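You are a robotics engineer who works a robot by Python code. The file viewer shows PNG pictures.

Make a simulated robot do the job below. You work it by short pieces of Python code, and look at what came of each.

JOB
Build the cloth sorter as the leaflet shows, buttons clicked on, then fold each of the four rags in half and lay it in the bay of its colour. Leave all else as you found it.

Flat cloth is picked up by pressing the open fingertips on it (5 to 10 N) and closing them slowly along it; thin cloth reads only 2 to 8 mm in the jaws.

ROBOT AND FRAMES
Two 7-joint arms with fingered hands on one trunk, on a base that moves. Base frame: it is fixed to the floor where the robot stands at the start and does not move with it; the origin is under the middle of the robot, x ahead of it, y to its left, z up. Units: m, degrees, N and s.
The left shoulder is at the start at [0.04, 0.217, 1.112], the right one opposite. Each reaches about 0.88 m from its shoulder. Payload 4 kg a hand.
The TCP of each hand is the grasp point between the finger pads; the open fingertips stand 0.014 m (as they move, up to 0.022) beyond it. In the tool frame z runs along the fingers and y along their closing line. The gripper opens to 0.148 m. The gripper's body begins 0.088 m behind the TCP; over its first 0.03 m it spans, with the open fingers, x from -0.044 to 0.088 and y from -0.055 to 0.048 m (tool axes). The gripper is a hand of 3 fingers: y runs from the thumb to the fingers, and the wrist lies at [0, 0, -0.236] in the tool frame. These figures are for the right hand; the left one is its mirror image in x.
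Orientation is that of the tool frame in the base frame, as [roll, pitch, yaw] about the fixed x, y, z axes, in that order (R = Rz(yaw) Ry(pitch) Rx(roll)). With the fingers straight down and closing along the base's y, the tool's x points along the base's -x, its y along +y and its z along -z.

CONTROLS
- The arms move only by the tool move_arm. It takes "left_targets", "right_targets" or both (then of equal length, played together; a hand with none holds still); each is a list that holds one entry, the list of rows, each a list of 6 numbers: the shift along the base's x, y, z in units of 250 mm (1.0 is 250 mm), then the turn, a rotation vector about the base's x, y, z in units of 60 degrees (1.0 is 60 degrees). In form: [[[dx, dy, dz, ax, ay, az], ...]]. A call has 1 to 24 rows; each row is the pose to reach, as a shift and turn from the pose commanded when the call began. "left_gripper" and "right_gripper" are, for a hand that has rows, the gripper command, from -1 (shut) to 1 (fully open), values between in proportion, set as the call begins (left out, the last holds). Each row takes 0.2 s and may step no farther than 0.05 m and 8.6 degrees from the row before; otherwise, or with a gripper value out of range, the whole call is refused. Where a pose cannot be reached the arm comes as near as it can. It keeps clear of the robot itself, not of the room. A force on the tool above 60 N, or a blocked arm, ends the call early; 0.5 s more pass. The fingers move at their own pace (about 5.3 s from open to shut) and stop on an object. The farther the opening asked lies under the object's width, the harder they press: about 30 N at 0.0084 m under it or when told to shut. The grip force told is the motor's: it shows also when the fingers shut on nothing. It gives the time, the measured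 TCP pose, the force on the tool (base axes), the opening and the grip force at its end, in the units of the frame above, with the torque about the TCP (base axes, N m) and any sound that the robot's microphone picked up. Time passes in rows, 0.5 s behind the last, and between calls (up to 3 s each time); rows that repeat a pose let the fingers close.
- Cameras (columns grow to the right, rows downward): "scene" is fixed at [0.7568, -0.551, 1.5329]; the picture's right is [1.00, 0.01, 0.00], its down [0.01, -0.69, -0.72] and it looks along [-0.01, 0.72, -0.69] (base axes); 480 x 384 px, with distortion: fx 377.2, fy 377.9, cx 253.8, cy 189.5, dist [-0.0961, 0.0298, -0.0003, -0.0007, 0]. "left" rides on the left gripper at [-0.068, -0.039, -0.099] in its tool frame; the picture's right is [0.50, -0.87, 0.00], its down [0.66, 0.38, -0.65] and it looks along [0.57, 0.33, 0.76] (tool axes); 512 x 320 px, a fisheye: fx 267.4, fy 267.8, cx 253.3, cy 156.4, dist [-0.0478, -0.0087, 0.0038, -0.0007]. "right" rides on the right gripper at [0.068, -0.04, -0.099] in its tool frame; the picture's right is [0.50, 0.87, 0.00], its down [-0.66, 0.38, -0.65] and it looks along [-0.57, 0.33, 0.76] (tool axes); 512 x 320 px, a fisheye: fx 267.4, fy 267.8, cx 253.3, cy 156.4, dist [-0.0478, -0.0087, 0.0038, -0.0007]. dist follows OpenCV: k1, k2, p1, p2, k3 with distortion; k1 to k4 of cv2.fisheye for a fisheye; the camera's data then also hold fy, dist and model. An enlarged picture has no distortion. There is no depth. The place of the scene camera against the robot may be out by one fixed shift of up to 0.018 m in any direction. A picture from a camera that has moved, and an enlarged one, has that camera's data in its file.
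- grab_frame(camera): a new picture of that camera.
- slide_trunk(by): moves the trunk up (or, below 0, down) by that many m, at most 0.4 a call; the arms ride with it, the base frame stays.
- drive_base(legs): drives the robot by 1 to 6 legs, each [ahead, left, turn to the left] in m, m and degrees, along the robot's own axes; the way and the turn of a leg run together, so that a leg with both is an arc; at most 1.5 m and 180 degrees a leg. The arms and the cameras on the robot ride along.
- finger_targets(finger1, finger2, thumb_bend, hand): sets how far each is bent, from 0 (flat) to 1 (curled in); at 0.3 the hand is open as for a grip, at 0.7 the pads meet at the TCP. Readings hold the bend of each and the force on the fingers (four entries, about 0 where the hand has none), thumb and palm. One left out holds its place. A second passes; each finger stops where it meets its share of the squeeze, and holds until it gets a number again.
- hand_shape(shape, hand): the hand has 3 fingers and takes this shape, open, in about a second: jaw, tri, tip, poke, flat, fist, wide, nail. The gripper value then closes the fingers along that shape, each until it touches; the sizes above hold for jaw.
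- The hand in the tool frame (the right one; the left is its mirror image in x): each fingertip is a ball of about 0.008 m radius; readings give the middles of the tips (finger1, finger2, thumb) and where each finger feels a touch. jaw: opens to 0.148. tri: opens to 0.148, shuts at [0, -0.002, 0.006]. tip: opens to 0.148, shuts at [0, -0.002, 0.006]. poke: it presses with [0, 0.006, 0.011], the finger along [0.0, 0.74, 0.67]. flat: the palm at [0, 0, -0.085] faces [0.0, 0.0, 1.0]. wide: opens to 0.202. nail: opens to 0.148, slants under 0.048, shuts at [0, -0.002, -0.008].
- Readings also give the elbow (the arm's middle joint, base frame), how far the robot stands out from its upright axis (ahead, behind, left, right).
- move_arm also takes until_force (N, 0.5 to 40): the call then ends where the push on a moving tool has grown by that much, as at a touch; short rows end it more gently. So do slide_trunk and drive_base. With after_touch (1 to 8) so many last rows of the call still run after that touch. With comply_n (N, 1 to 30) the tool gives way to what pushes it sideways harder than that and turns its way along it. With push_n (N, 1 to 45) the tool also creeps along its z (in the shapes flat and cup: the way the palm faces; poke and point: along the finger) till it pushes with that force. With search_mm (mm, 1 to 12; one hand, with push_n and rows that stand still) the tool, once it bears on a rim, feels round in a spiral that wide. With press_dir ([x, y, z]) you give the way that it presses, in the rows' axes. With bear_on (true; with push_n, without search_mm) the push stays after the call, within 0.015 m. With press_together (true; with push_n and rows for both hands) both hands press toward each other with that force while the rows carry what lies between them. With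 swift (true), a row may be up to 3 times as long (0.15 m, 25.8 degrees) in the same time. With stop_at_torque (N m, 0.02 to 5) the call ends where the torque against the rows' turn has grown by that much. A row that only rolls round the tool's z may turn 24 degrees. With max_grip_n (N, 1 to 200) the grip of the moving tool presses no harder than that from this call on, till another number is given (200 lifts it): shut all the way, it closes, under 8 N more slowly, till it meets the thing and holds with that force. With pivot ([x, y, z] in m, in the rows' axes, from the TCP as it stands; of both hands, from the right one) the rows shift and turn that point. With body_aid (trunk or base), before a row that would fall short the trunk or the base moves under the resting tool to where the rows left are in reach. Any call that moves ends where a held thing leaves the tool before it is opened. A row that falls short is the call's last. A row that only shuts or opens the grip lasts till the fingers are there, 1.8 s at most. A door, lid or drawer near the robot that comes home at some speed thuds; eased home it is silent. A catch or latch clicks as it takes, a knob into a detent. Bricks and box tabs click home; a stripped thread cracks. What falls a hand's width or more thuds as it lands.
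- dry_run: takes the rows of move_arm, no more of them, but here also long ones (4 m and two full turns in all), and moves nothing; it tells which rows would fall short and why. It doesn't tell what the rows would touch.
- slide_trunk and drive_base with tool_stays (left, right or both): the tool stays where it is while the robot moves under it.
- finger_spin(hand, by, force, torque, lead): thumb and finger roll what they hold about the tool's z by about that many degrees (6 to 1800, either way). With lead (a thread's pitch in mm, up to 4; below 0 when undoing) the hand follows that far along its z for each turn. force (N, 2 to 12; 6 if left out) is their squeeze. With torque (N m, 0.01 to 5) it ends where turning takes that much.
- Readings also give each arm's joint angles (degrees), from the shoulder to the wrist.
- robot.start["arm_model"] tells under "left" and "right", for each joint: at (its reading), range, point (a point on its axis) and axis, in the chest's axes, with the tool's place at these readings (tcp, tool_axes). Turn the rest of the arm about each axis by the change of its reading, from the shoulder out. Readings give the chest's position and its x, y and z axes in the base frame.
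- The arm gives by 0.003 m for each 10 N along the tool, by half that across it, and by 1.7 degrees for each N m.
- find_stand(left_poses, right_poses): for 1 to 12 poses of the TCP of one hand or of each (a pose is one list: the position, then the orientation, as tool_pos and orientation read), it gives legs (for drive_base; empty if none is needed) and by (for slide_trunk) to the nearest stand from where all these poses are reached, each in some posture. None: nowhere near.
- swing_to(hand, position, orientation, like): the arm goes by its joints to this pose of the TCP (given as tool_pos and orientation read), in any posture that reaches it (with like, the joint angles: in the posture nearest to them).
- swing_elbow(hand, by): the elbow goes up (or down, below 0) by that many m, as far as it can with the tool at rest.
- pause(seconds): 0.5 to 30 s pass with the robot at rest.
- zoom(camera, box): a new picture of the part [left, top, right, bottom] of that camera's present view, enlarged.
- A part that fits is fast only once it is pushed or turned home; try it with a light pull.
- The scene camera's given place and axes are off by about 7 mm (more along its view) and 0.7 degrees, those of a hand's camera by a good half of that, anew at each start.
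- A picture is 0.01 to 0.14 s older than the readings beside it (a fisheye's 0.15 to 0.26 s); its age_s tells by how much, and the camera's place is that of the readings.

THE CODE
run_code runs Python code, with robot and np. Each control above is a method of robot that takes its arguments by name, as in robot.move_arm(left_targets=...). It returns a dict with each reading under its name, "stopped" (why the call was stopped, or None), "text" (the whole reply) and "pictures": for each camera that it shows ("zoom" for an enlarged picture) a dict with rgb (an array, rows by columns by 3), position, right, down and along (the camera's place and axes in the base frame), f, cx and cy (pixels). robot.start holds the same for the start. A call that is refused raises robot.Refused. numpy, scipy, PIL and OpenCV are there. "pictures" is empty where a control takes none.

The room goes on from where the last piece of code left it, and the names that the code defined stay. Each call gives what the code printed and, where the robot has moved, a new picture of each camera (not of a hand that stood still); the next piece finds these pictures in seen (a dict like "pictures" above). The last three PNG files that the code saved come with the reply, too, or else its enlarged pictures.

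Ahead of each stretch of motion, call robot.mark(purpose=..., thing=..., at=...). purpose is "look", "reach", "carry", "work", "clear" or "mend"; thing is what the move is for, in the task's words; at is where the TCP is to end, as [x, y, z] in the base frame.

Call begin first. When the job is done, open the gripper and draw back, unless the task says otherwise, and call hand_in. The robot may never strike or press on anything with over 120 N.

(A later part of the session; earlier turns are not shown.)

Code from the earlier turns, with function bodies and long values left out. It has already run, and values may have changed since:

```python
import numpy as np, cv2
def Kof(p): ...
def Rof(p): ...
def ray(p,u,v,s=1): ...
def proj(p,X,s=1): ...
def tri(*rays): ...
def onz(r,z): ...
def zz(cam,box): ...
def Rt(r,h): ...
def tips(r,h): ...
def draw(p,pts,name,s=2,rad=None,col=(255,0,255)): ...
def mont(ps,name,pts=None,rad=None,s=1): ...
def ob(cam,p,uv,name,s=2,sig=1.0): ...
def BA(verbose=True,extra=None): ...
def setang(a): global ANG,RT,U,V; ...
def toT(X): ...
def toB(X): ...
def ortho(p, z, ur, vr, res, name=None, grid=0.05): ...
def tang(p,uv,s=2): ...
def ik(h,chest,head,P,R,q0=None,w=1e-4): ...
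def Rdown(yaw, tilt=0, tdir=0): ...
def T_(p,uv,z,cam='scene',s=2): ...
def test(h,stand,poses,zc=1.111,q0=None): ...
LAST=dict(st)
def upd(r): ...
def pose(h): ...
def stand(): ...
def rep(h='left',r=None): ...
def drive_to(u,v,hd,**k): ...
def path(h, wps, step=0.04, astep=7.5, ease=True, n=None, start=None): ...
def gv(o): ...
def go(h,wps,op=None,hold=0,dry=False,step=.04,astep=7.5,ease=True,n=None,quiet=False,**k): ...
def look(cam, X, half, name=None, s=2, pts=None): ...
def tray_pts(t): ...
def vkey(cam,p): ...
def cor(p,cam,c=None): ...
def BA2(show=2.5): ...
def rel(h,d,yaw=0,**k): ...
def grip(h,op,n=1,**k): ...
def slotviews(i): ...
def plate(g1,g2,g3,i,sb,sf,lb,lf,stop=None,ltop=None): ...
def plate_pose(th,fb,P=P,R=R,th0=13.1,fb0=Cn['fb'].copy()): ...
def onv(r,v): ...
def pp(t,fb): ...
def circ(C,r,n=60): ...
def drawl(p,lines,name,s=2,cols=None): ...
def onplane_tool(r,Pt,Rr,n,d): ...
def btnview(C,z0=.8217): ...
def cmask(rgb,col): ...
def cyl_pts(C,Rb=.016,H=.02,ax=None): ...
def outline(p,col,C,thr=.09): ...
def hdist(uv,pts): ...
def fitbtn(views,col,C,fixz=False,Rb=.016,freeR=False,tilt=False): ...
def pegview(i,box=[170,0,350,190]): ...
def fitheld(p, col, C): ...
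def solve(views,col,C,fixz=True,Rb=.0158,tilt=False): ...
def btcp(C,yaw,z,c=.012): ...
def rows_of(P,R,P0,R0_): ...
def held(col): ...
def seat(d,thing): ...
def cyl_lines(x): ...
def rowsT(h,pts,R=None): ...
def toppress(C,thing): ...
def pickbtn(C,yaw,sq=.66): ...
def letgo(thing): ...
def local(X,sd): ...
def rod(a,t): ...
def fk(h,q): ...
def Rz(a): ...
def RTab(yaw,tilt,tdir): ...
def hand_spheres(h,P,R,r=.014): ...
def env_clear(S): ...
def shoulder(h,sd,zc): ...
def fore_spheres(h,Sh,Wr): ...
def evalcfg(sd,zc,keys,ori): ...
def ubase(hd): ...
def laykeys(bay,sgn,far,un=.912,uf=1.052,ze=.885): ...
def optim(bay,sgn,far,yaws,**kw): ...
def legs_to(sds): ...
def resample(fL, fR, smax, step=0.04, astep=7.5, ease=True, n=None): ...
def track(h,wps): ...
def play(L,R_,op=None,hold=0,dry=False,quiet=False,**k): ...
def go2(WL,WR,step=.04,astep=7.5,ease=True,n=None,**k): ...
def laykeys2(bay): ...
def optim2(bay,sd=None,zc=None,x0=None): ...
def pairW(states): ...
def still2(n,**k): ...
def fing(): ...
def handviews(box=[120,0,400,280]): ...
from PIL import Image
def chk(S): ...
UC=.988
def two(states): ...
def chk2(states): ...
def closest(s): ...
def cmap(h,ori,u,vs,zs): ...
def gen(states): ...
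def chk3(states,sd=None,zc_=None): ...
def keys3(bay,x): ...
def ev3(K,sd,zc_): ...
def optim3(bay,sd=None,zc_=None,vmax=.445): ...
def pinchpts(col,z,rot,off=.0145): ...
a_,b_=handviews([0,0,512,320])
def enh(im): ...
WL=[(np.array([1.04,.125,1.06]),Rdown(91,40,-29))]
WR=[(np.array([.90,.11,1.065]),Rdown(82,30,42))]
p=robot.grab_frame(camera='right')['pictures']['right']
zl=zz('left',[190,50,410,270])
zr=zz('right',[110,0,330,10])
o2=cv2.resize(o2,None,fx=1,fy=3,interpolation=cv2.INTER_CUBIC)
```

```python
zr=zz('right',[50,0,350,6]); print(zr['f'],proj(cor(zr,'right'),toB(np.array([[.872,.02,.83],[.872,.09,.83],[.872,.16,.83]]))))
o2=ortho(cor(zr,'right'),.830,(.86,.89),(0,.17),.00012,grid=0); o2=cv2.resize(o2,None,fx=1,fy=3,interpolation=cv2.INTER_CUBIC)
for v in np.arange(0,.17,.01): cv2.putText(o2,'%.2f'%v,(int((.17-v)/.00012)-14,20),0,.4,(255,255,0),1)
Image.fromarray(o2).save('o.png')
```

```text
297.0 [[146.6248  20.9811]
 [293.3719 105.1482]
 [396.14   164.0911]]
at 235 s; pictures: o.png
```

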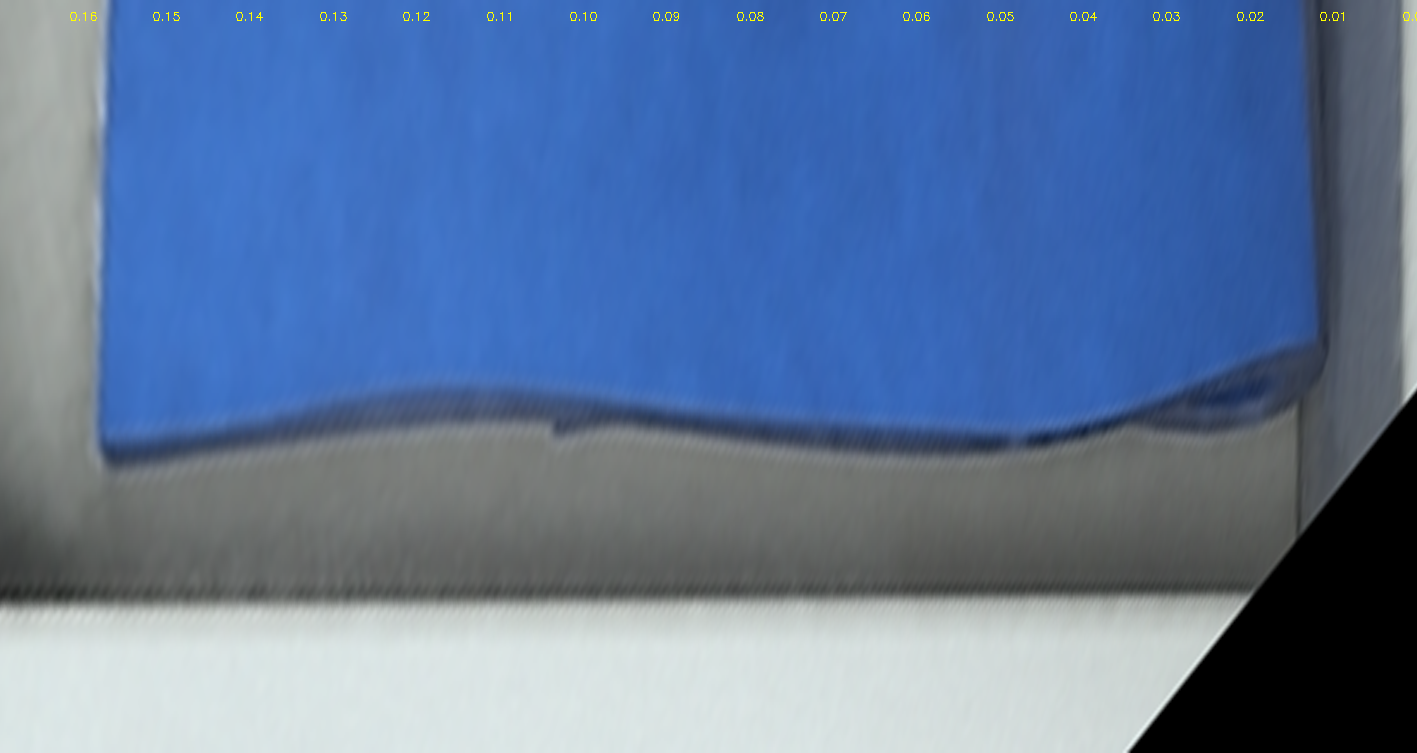

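```python
def cmap2(h,ori,u,vs,zs,r=.008):
    print(h,np.round(ori)); print('      ',' '.join('%6.3f'%v for v in vs))
    for z_ in zs:
        print('%.3f '%z_,' '.join('%6.3f'%env_clear(hand_spheres(h,np.array([u,v,z_]),RTab(*ori),r)) for v in vs))
vs=[.06,.07,.08,.09,.10,.11,.12,.13,.14]
for o in ((91,22,-25),(91,22,0),(91,26,15)):
    cmap2('left',o,.99,vs,[.846]); print(evalcfg(stand(),LAST['chest position'][2],[([.99,.08,.846],[.632,-.118,.98])],{'left':o,'right':(180,0,0)}))
SP=.155; PL,PR=pinchpts('R',.98,0.2); print(PL,PR)
oP=(91,24,-8)
WL=[(np.array([1.01,.10,1.0]),Rdown(91,34,-22)),(np.array([.99,.082,.94]),Rdown(*oP)),(np.array([.99,.08,.862]),Rdown(*oP))]
WR=[(np.array([.80,.02,1.05]),Rdown(115,15,45)),(np.array([.69,-.08,1.0]),Rdown(160,0,0)),(PR,Rdown(180.2))]
go2(WL,WR,dry=True)
```

```text
left [ 91  22 -25]
        0.060  0.070  0.080  0.090  0.100  0.110  0.120  0.130  0.140
0.846  -0.005  0.004  0.014  0.024  0.029  0.021  0.012  0.004 -0.005
[[0.5985 0.4065 0.2614 0.0114 0.2222]]
left [91 22  0]
        0.060  0.070  0.080  0.090  0.100  0.110  0.120  0.130  0.140
0.846  -0.014 -0.004  0.006  0.016  0.026  0.034  0.024  0.014  0.004
[[0.6007 0.4065 0.2301 0.0036 0.2222]]
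left [91 26 15]
        0.060  0.070  0.080  0.090  0.100  0.110  0.120  0.130  0.140
0.846  -0.014 -0.008  0.002  0.012  0.022  0.032  0.029  0.019  0.009
[[ 0.599   0.4065  0.2059 -0.0009  0.2222]]
[0.6322 0.0364 0.98  ] [ 0.6328 -0.1186  0.98  ]
16 rows: ['every row is in reach']
at 235 s; pictures: scene
```

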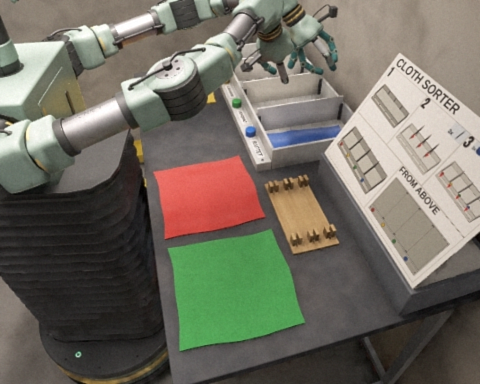

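```python
oP=(91,17,-35); cmap2('left',oP,.99,vs,[.846])
WL=[(np.array([1.015,.105,1.02]),Rdown(91,34,-28)),(np.array([.992,.084,.94]),Rdown(91,21,-33)),(np.array([.99,.08,.858]),Rdown(*oP))]
robot.mark(purpose='mend',thing='blue rag: even up its layers',at=[float(x) for x in toB([.99,.102,.845])])
r=go2(WL,WR,step=.04,left_gripper=-1,right_gripper=gv(.055))
r=go('left',[(np.array([.99,.08,.838]),Rdown(*oP))],step=.004,ease=False,until_force=3)
```

```text
left [ 91  17 -35]
        0.060  0.070  0.080  0.090  0.100  0.110  0.120  0.130  0.140
0.846  -0.004  0.005  0.015  0.024  0.031  0.023  0.014  0.004 -0.006
t 239.1 stop None | left T [0.9899 0.0791 0.8584] yaw 89.75 z [ 0.2431 -0.1662 -0.9557] F [-0.1  0.   0.1] M [ 0.   -0.02  0.03] open 0.0 grip 3.3 q [  87.   20.  -88.   49. -120.   85.  -72.]
t 239.1 stop None | right T [ 0.633  -0.1196  0.98  ] yaw -179.70 z [-0.0052  0.0017 -1.    ] F [-0.   0.5  0.7] M [-0.08 -0.02  0.  ] open 0.0545 grip 0.0 q [ 111.   29.  -97.  115. -104.  103.   40.]
t 240.8 stop stopped in row 6 (left hand): the force on the tool changed by as much as was asked; the commanded pose now lies on the row's line, as far along as the tool got | left T [0.9898 0.0794 0.8478] yaw 89.65 z [ 0.2428 -0.1666 -0.9557] F [-0.8 -0.2  2.1] M [ 0.02 -0.09  0.03] open 0.0 grip 24.5 q [  86.   20.  -88.   49. -120.   84.  -72.]
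   > stopped in row 6 (left hand): the force on the tool changed by as much as was asked; the commanded pose now lies on the row's line, as far along as the tool got
at 241 s; pictures: scene, right, left
```

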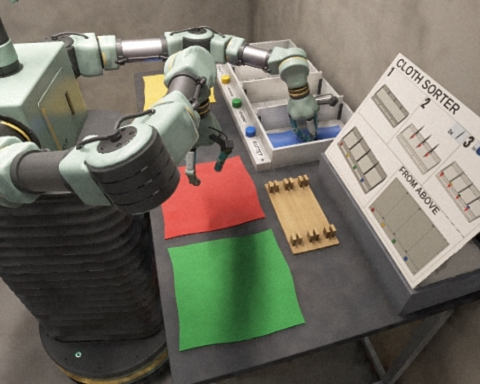

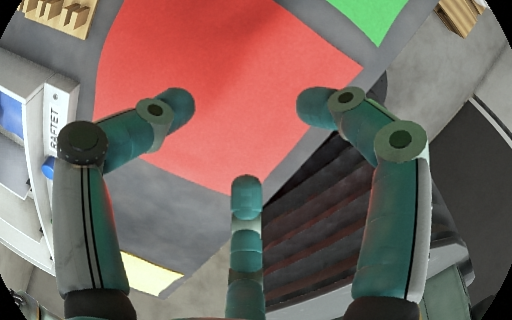

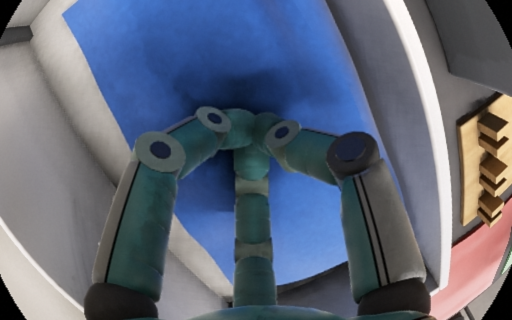

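```python
P=toT(pose('left')[0])
rows=rowsT('left',[P,P]+[P+[0,dv,0] for dv in (.002,.005,.008,.011,.013,.013)])
r=upd(robot.move_arm(left_targets=[rows],push_n=6,press_dir=[0,0,-1])); rep('left',r)
def lortho(name='o.png',ur=(.84,1.16),vr=(-.01,.21),box=[60,0,440,200]):
    zl=zz('left',box); return ortho(cor(zl,'left'),.832,ur,vr,.0004,name)
o1=lortho(None); z=look('scene',[UC,.1,.85],55); o3=ortho(cor(z,'scene'),.832,(.84,1.16),(-.01,.21),.0004)
Image.fromarray(np.hstack([o1,o3])).save('o.png')
```

```text
t 242.7 stop None | left T [0.99   0.0909 0.8471] yaw 89.72 z [ 0.2361 -0.1668 -0.9573] F [ 0.  -2.4  5.7] M [ 0.1  -0.06  0.04] open 0.0 grip 24.6 q [  86.   21.  -88.   49. -119.   84.  -73.]
at 243 s; pictures: scene, left, o.png
```

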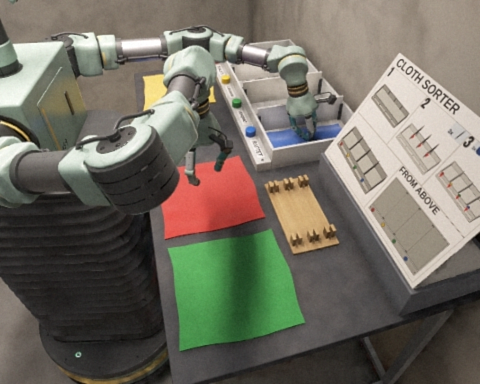

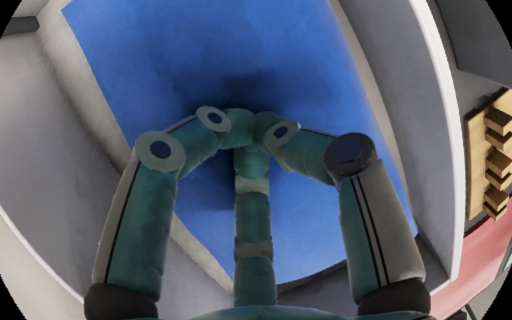

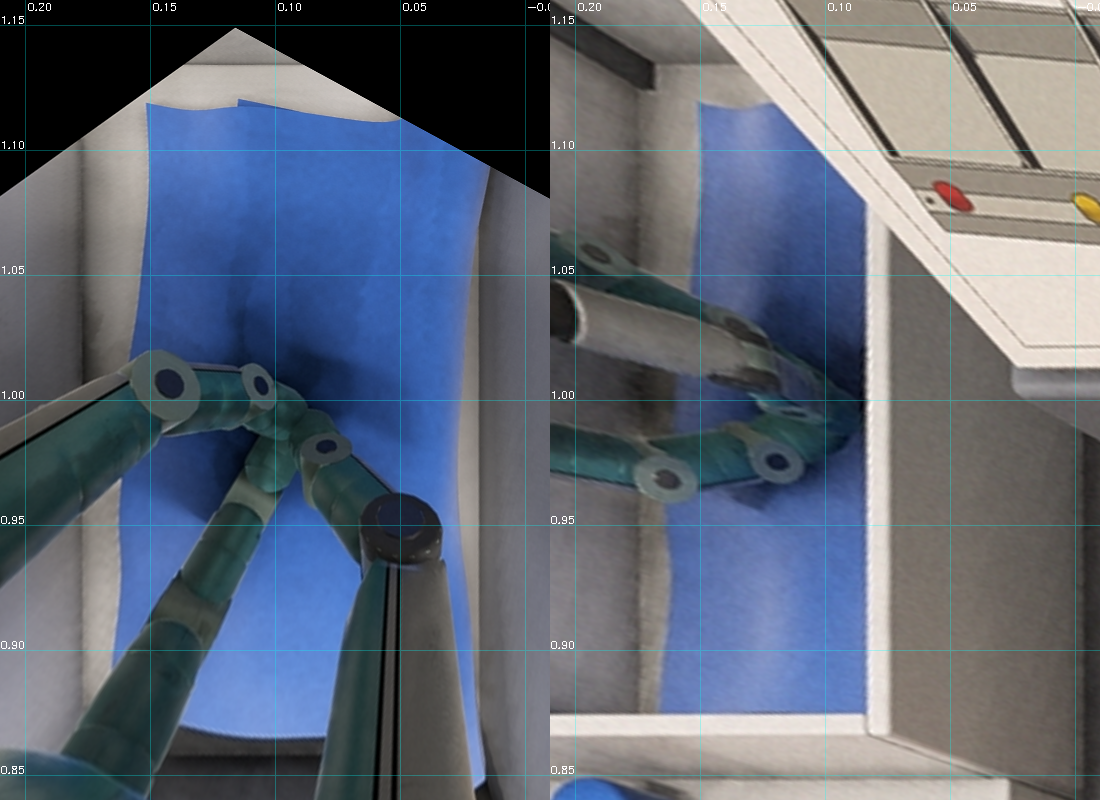

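```python
P=toT(pose('left')[0])
rows=rowsT('left',[P+[0,dv,0] for dv in (.003,.007,.010,.010)])
r=upd(robot.move_arm(left_targets=[rows],push_n=6,press_dir=[0,0,-1])); rep('left',r)
W=[(np.array([.988,.101,.87]),Rdown(91,15,-35)),(np.array([.972,.112,.885]),Rdown(87,3,60))]
go('left',W,dry=True)
print(robot.dry_run(left_targets=[rowsT('left',[[.972,.125,.842],[.972,.09,.842]],Rdown(87,3,90))])['text'])
```

```text
t 243.8 stop None | left T [0.9901 0.1012 0.8471] yaw 89.62 z [ 0.2358 -0.1672 -0.9573] F [-0.5 -2.1  5.6] M [ 0.04 -0.05  0.03] open 0.0 grip 25.0 q [  86.   22.  -88.   50. -119.   84.  -74.]
5 rows: every row is in reach
left fingertips at the last pose, as now bent (base frame): [[0.905, 0.392, 0.877], [0.895, 0.39, 0.875], [0.9, 0.382, 0.875]]
left hand would fall short: row 1, 2 (row 1: the arm is stretched; short by 0.004 m and 3.0 degrees; no clear posture reaches the last pose from here; it does with the base 0.1 m ahead and 0.0 to the left; it does with the tool turned by [7.0, -29.0, -2.0] degrees about the base axes; with body_aid the robot looks for a place from which the rows are in reach)
left fingertips at the last pose, as now bent (base frame): [[0.911, 0.371, 0.833], [0.901, 0.369, 0.832], [0.906, 0.361, 0.832]]
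at 244 s; pictures: scene, left
```

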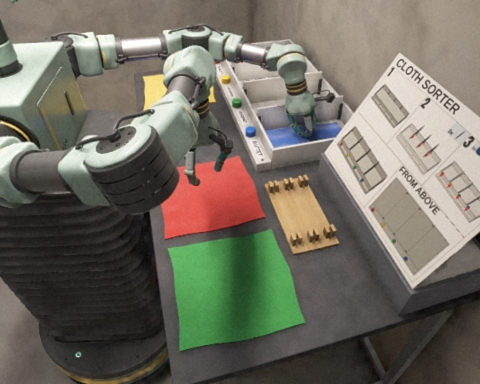

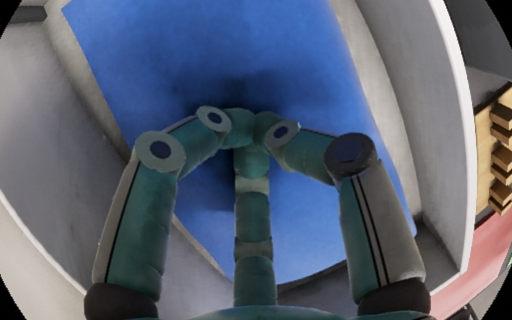

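```python
r=go('left',[(np.array([.987,.101,.885]),Rdown(90,12,-35))],step=.02)
legs=legs_to([(.243,.02,-22)]); print(legs)
r=upd(robot.drive_base(legs=legs,tool_stays='both')); print(r['stopped'],stand(),LAST['chest position']); rep('left'); rep('right')
print(robot.dry_run(left_targets=[rowsT('left',[[.98,.13,.842],[.98,.09,.842]],Rdown(87,4,90))])['text'])
o1=lortho(None); z=look('scene',[UC,.1,.85],55); o3=ortho(cor(z,'scene'),.832,(.84,1.16),(-.01,.21),.0004)
Image.fromarray(np.hstack([o1,o3])).save('o.png')
```

```text
t 245.2 stop None | left T [0.9875 0.1031 0.8815] yaw 89.59 z [ 0.1723 -0.1195 -0.9778] F [-0.1  0.2 -0.9] M [-0.06 -0.05  0.  ] open 0.0 grip 3.4 q [  91.   18.  -91.   42. -117.   93.  -81.]
min clearance table, jack, pallet [0.015 0.414 0.315]
[[0.006654820575453771, -0.035824255030866996, -10.2]]
None [  0.2447   0.0191 -22.3   ] [0.2347, 0.0901, 1.1118]
t 247.4 stop None | left T [0.987  0.1027 0.8809] yaw 89.38 z [ 0.1736 -0.1201 -0.9775] F [-0.  -0.7 -0.5] M [ 0.11 -0.03  0.04] open 0.0 grip 2.9 q [  91.   42.  -92.   63. -118.   92.  -74.]
t 247.4 stop None | right T [ 0.633  -0.1199  0.9795] yaw -179.90 z [-0.0087  0.0017 -1.    ] F [-0.1  0.4 -0.1] M [-0.07 -0.04  0.  ] open 0.0545 grip 0.0 q [ 110.   12.  -95.  104. -103.  102.   37.]
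every row is in reach
left fingertips at the last pose, as now bent (base frame): [[0.92, 0.371, 0.837], [0.907, 0.369, 0.837], [0.915, 0.358, 0.837]]
at 247 s; pictures: scene, left, o.png
```

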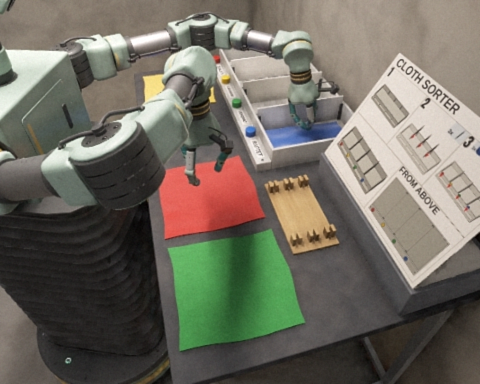

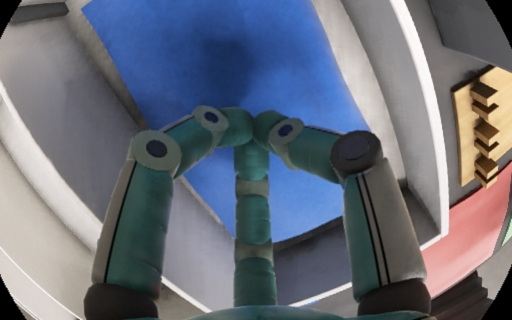

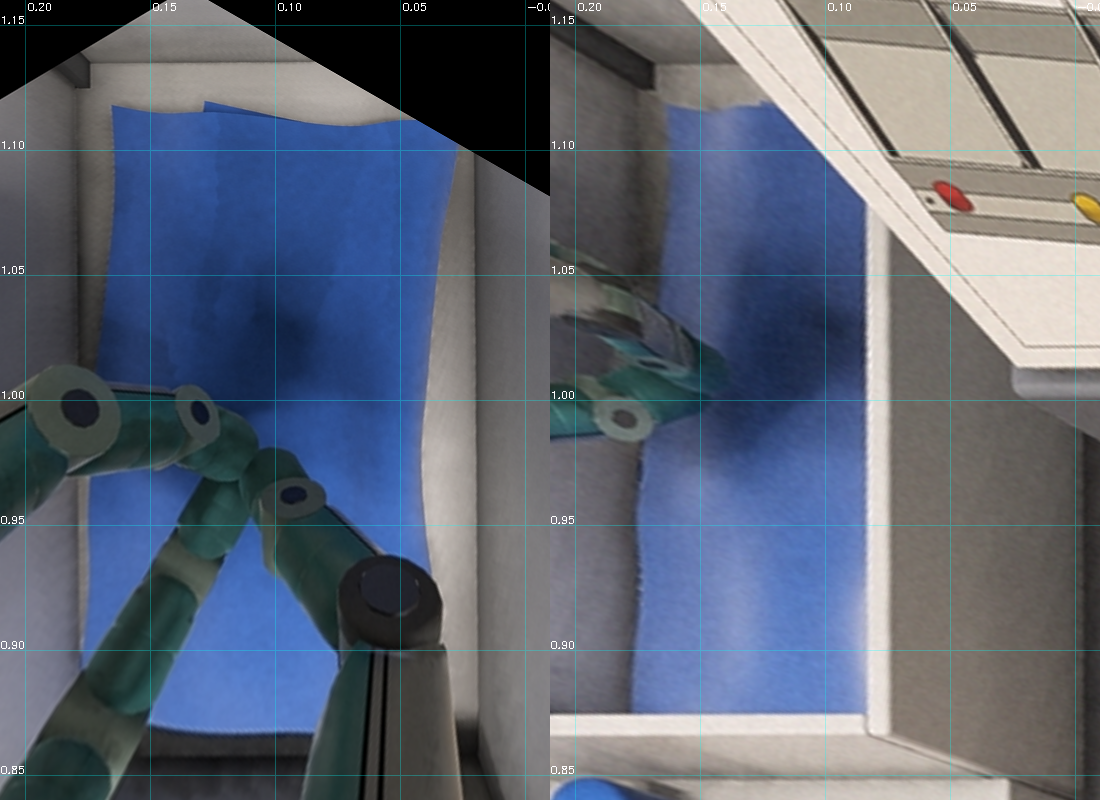

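```python
r=go('left',[(np.array([.98,.105,.868]),Rdown(87,3,87))],step=.02)
r=upd(robot.finger_targets(finger1=.31,finger2=.31,thumb_bend=.97,hand='left')); print(r['text'])
print(toT(np.array(LAST['left_fingertips'])))
```

```text
t 249.5 stop None | left T [0.9797 0.1038 0.8684] yaw 86.91 z [ 0.0046  0.0522 -0.9986] F [ 0.7  0.1 -0.3] M [-0.04  0.11  0.02] open 0.0002 grip 3.2 q [  93.   30. -101.   44. -117.  105.  -91.]
time: 250.9
left_tool_pos: [0.9091, 0.3793, 0.8685]
left_orientation: [177.1, 0.1, -166.5]
left_ft_force: [0.6, 0.3, -0.3]
left_mean force: [0.71, 0.41, -0.23]
left_wrist_torque: [-0.07, 0.09, 0.02]
left_opening: 0.0628
left_finger_force: 0.1
left_shape: fingers
left_bend: [0.34, 0.35, 1.0]
left_finger forces: [0.0, 0.0, 0.1, 0.0, 0.0, 0.0]
left_fingertips: [[-0.0626, 0.0379, 0.0088], [0.0617, 0.0353, 0.0096], [0.0002, 0.0258, -0.0346]]
left_joint angles: [93.2, 30.3, -101.0, 43.8, -117.1, 105.0, -90.9]
left_elbow: [0.633, 0.426, 1.125]
right_tool_pos: [0.6408, 0.0653, 0.9796]
right_orientation: [179.6, 0.1, -73.4]
right_ft_force: [0.1, 0.5, 0.2]
right_mean force: [-0.03, 0.52, 0.21]
right_wrist_torque: [-0.06, 0.0, 0.01]
right_opening: 0.0545
right_finger_force: 0.0
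right_shape: jaw
right_bend: [0.55, 0.55, 0.55]
right_finger forces: [0.1, 0.0, 0.0, 0.1, 0.0, 0.1]
right_fingertips: [[0.0309, 0.0175, 0.0063], [-0.0309, 0.0172, 0.0059], [0.0001, -0.0347, 0.006]]
right_joint angles: [109.9, 11.9, -94.8, 104.3, -102.9, 102.3, 36.7]
right_elbow: [0.584, -0.21, 1.234]
trunk travel left (down, up): [-0.283, 0.223]
robot x, y, heading: [0.2291, 0.0883, -5.6]
stands out: [0.76, 0.28, 0.44, 0.32]
chest position: [0.2347, 0.0895, 1.1118]
chest axes: [[0.9953, -0.0967, -0.0052], [0.0967, 0.9953, -0.0012], [0.0053, 0.0007, 1.0]]
[[-0.0492  0.0542  0.0088]
 [ 0.0692  0.0162  0.0096]
 [ 0.0076  0.0247 -0.0346]]
at 251 s; pictures: scene, left
```

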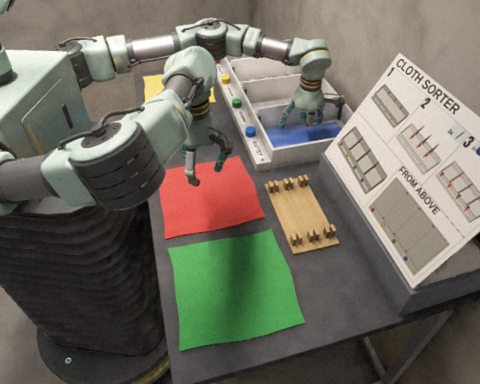

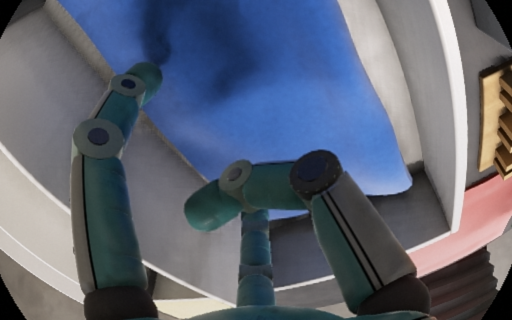

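```python
r=robot.grab_frame(camera='left'); print([k for k in r.keys()][:12])
if 'left_fingertips' in r: upd(r)
print(LAST['left_fingertips'],LAST['left_bend'])
zl=zz('left',[40,0,260,200]); draw(cor(zl,'left'),[],'a.png',s=2)
z=look('scene',[UC,.13,.87],45,'z.png')
```

```text
['stopped', 'text', 'taken', 'pictures']
[[-0.0626, 0.0379, 0.0088], [0.0617, 0.0353, 0.0096], [0.0002, 0.0258, -0.0346]] [0.34, 0.35, 1.0]
at 251 s; pictures: a.png, z.png
```

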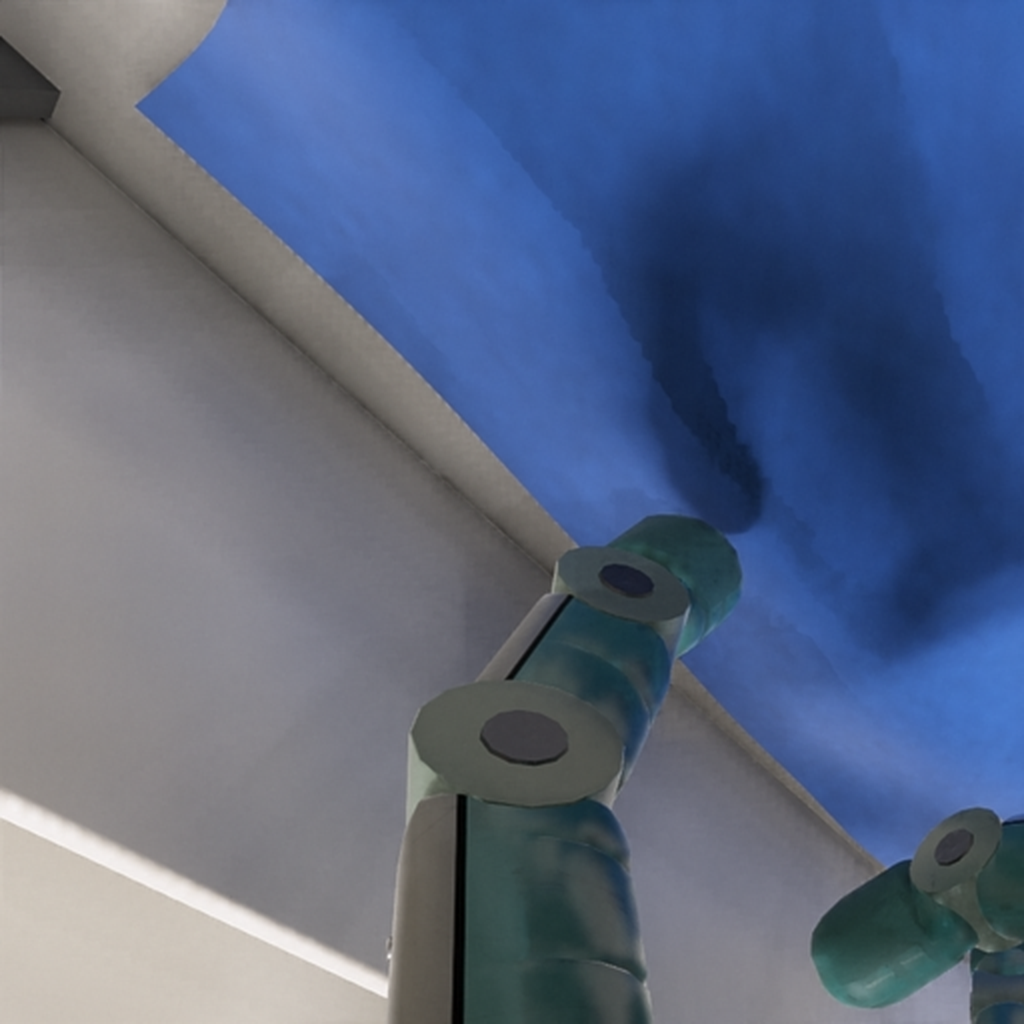

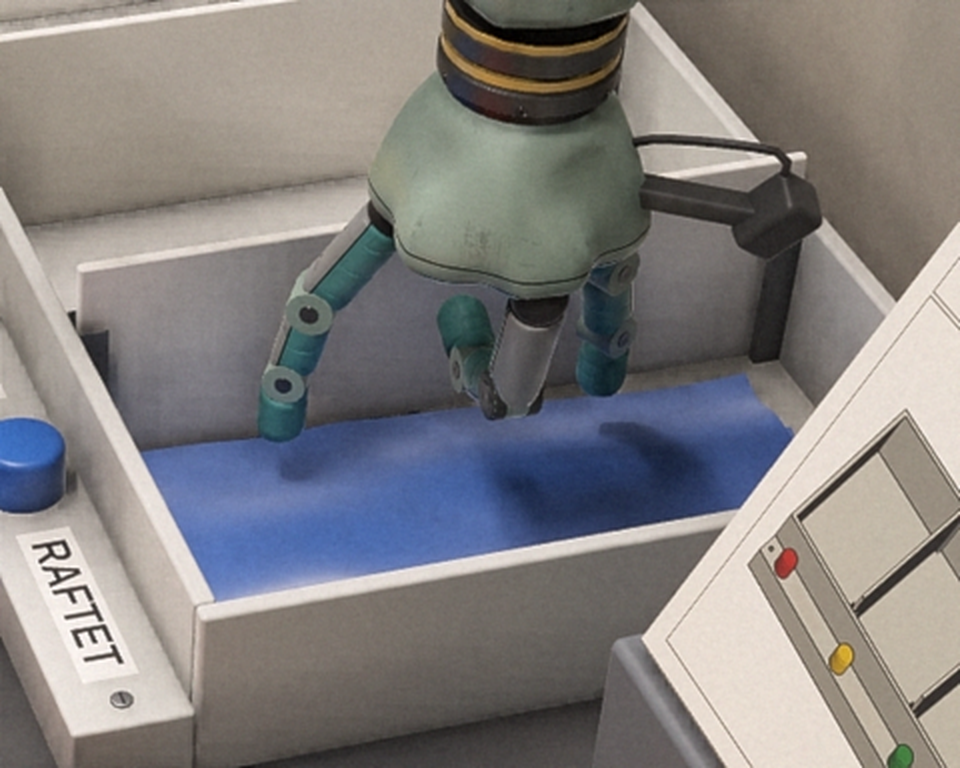

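```python
RP=Rdown(87,6,87)
r=go('left',[(np.array([.98,.122,.859]),RP),(np.array([.98,.1235,.852]),RP),(np.array([.98,.1235,.836]),RP)],step=.005,ease=False,until_force=3)
def tipsT(h):
    P,R=pose(h); return toT(P+np.array(LAST[h+'_fingertips'])@R.T)
print(tipsT('left').round(4),LAST['left_finger forces'],LAST['left_bend'])
o1=lortho(None); z=look('scene',[UC,.13,.86],45,'z.png'); o3=ortho(cor(z,'scene'),.832,(.84,1.16),(-.01,.21),.0004)
Image.fromarray(np.hstack([o1,o3])).save('o.png')
```

```text
t 253.6 stop stopped in row 9 (left hand): the force on the tool changed by as much as was asked; the commanded pose now lies on the row's line, as far along as the tool got | left T [0.9805 0.1231 0.8396] yaw 87.00 z [ 0.0055  0.1044 -0.9945] F [ 0.2 -0.4  1.4] M [0.06 0.03 0.03] open 0.0688 grip 0.1 q [  91.   31. -102.   43. -118.  103.  -90.]
   > stopped in row 9 (left hand): the force on the tool changed by as much as was asked; the commanded pose now lies on the row's line, as far along as the tool got
[[1.0511 0.16   0.8375]
 [0.9128 0.1673 0.8375]
 [0.9818 0.1437 0.8815]] [0.0, 0.0, 0.0, 0.0, 0.0, 0.0] [0.31, 0.31, 0.99]
at 254 s; pictures: scene, left, z.png, o.png
```

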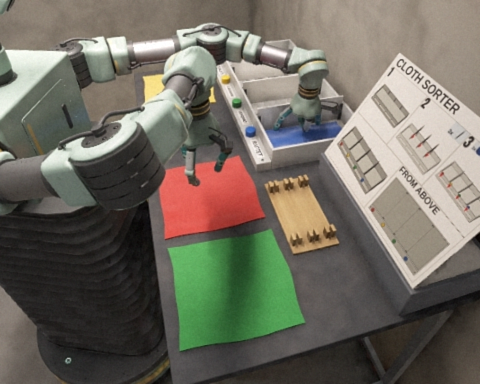

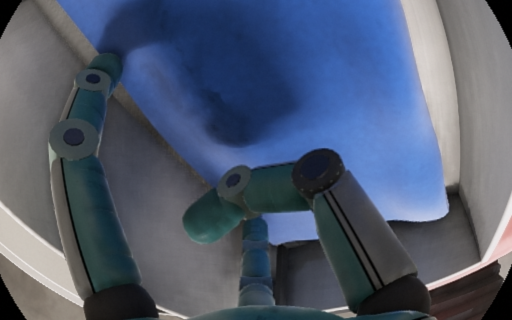

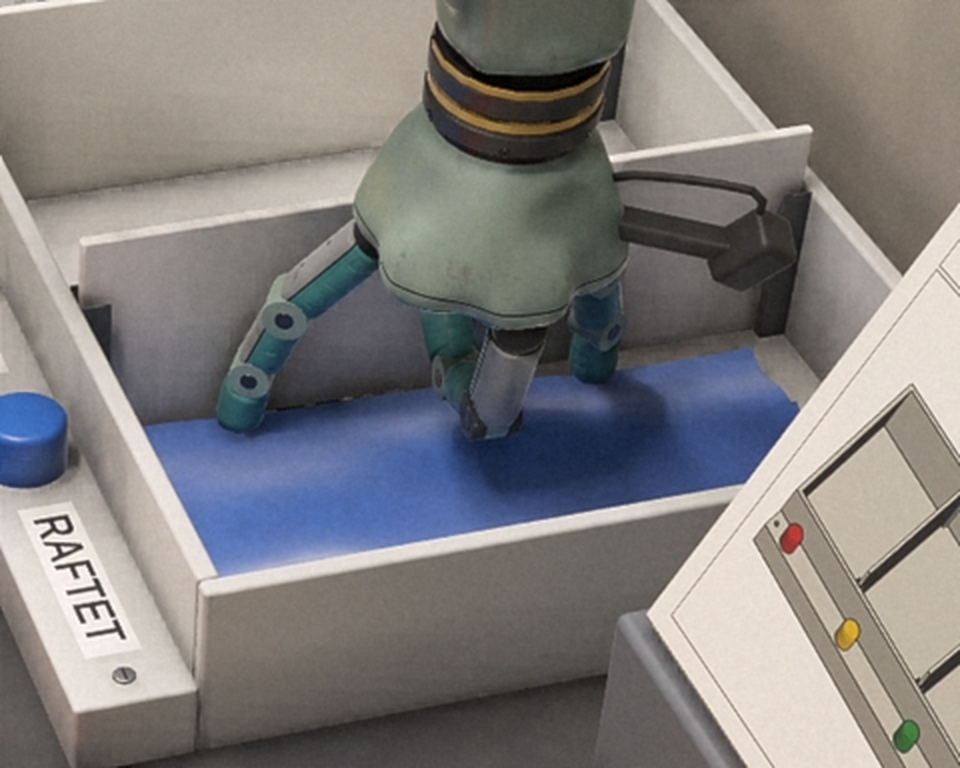

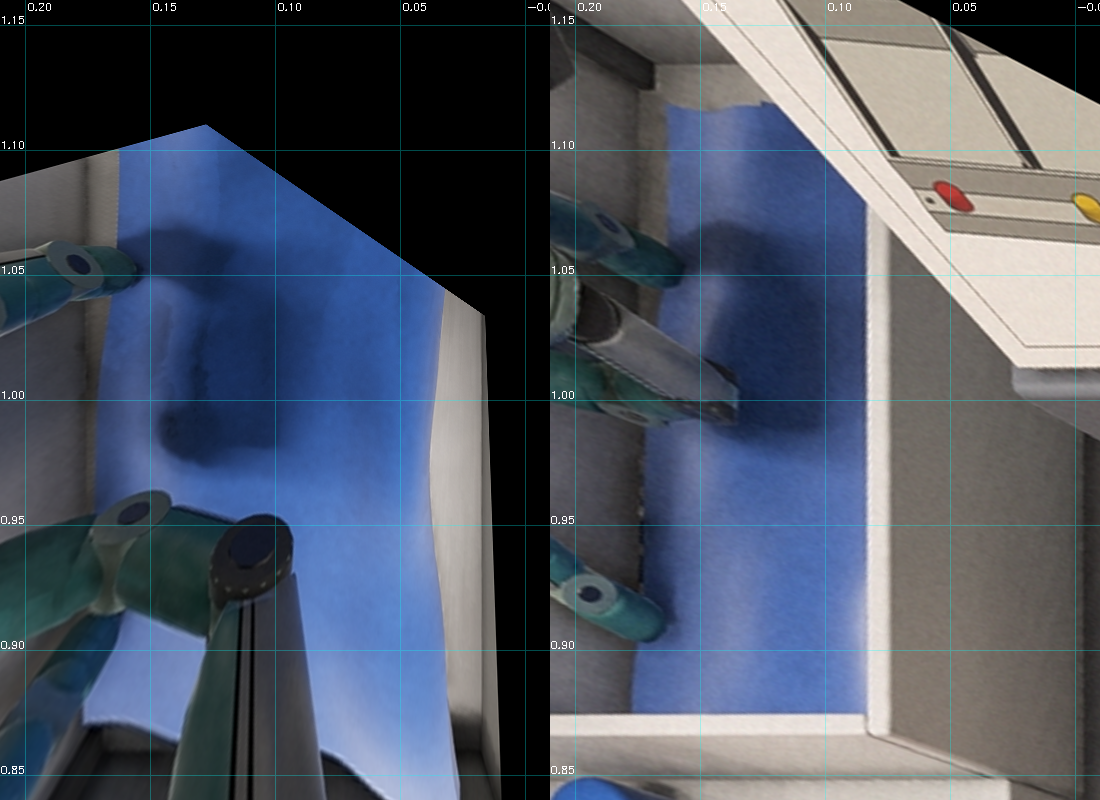

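```python
def slide(h,dv,dyaw,n=6,f=4,pre=1,du=0):
    P0,R0_=pose(h); rows=[[0]*6]*pre
    for t in list(np.linspace(0,1,n+1)[1:])+[1]:
        d=toB([du*t,dv*t,0]); rows=rows+[list(d/.25)+[0,0,dyaw*t/60]]
    r=upd(robot.move_arm(**{h+'_targets':[rows]},push_n=f,press_dir=[0,0,-1])); rep(h,r); return r
r=slide('left',-.018,2.5,n=6,f=4,pre=2)
print(tipsT('left').round(4),LAST['left_finger forces'])
o1=lortho(None); z=look('scene',[UC,.13,.86],45,'z.png'); o3=ortho(cor(z,'scene'),.832,(.84,1.16),(-.01,.21),.0004)
Image.fromarray(np.hstack([o1,o3])).save('o.png')
```

```text
t 255.8 stop None | left T [0.9805 0.1059 0.8381] yaw 89.49 z [-0.0007  0.1167 -0.9932] F [0.5 1.5 3.3] M [0.09 0.1  0.04] open 0.0686 grip 0.1 q [  90.   27. -103.   40. -118.  104.  -88.]
[[1.0494 0.1463 0.8362]
 [0.9111 0.1483 0.8368]
 [0.9806 0.1271 0.8793]] [0.0, 0.0, 0.0, 0.0, 0.0, 0.0]
at 256 s; pictures: scene, left, z.png, o.png
```

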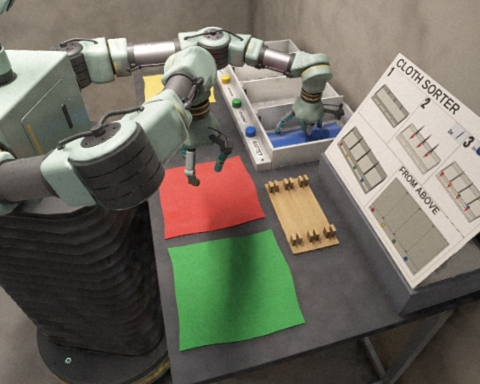

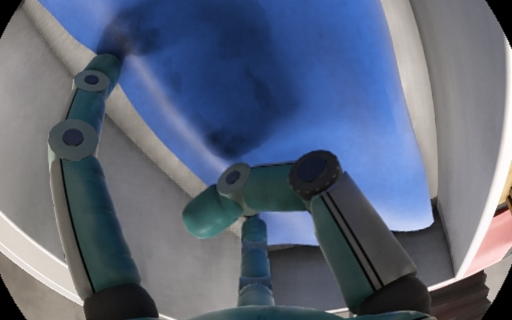

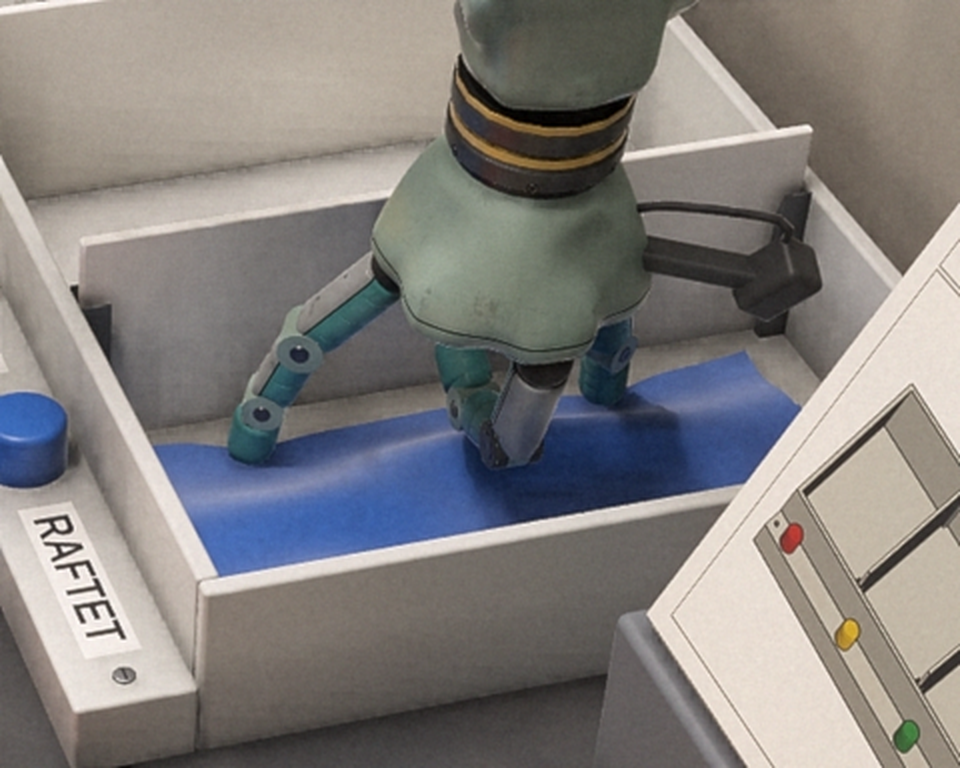

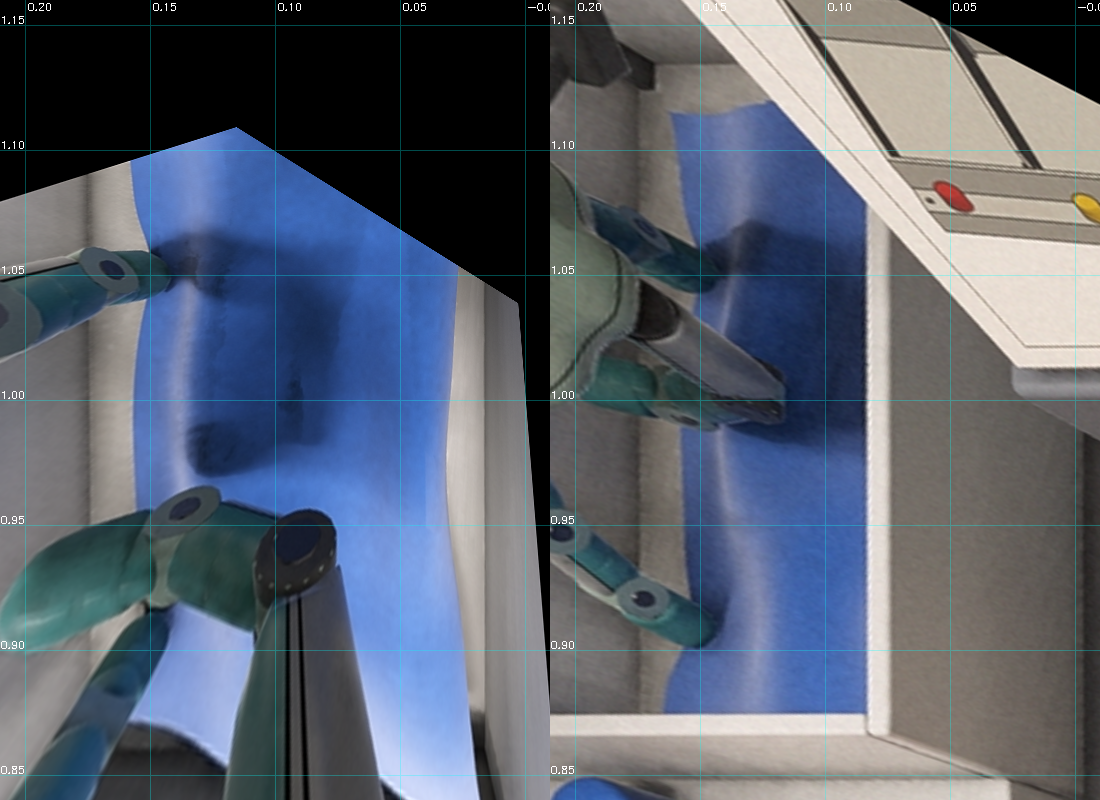

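```python
z=look('scene',[1.10,.13,.83],16,'z.png')
zl=zz('left',[0,0,400,10]); o1=ortho(cor(zl,'left'),.832,(.98,1.16),(-.01,.21),.0003); o3=ortho(cor(z,'scene'),.832,(.98,1.16),(-.01,.21),.0003)
Image.fromarray(np.hstack([o1,o3])).save('o.png')
zl2=zz('left',[250,150,512,320]); draw(cor(zl2,'left'),[],'a.png',s=2)
```

```text
at 256 s; pictures: z.png, o.png, a.png
```

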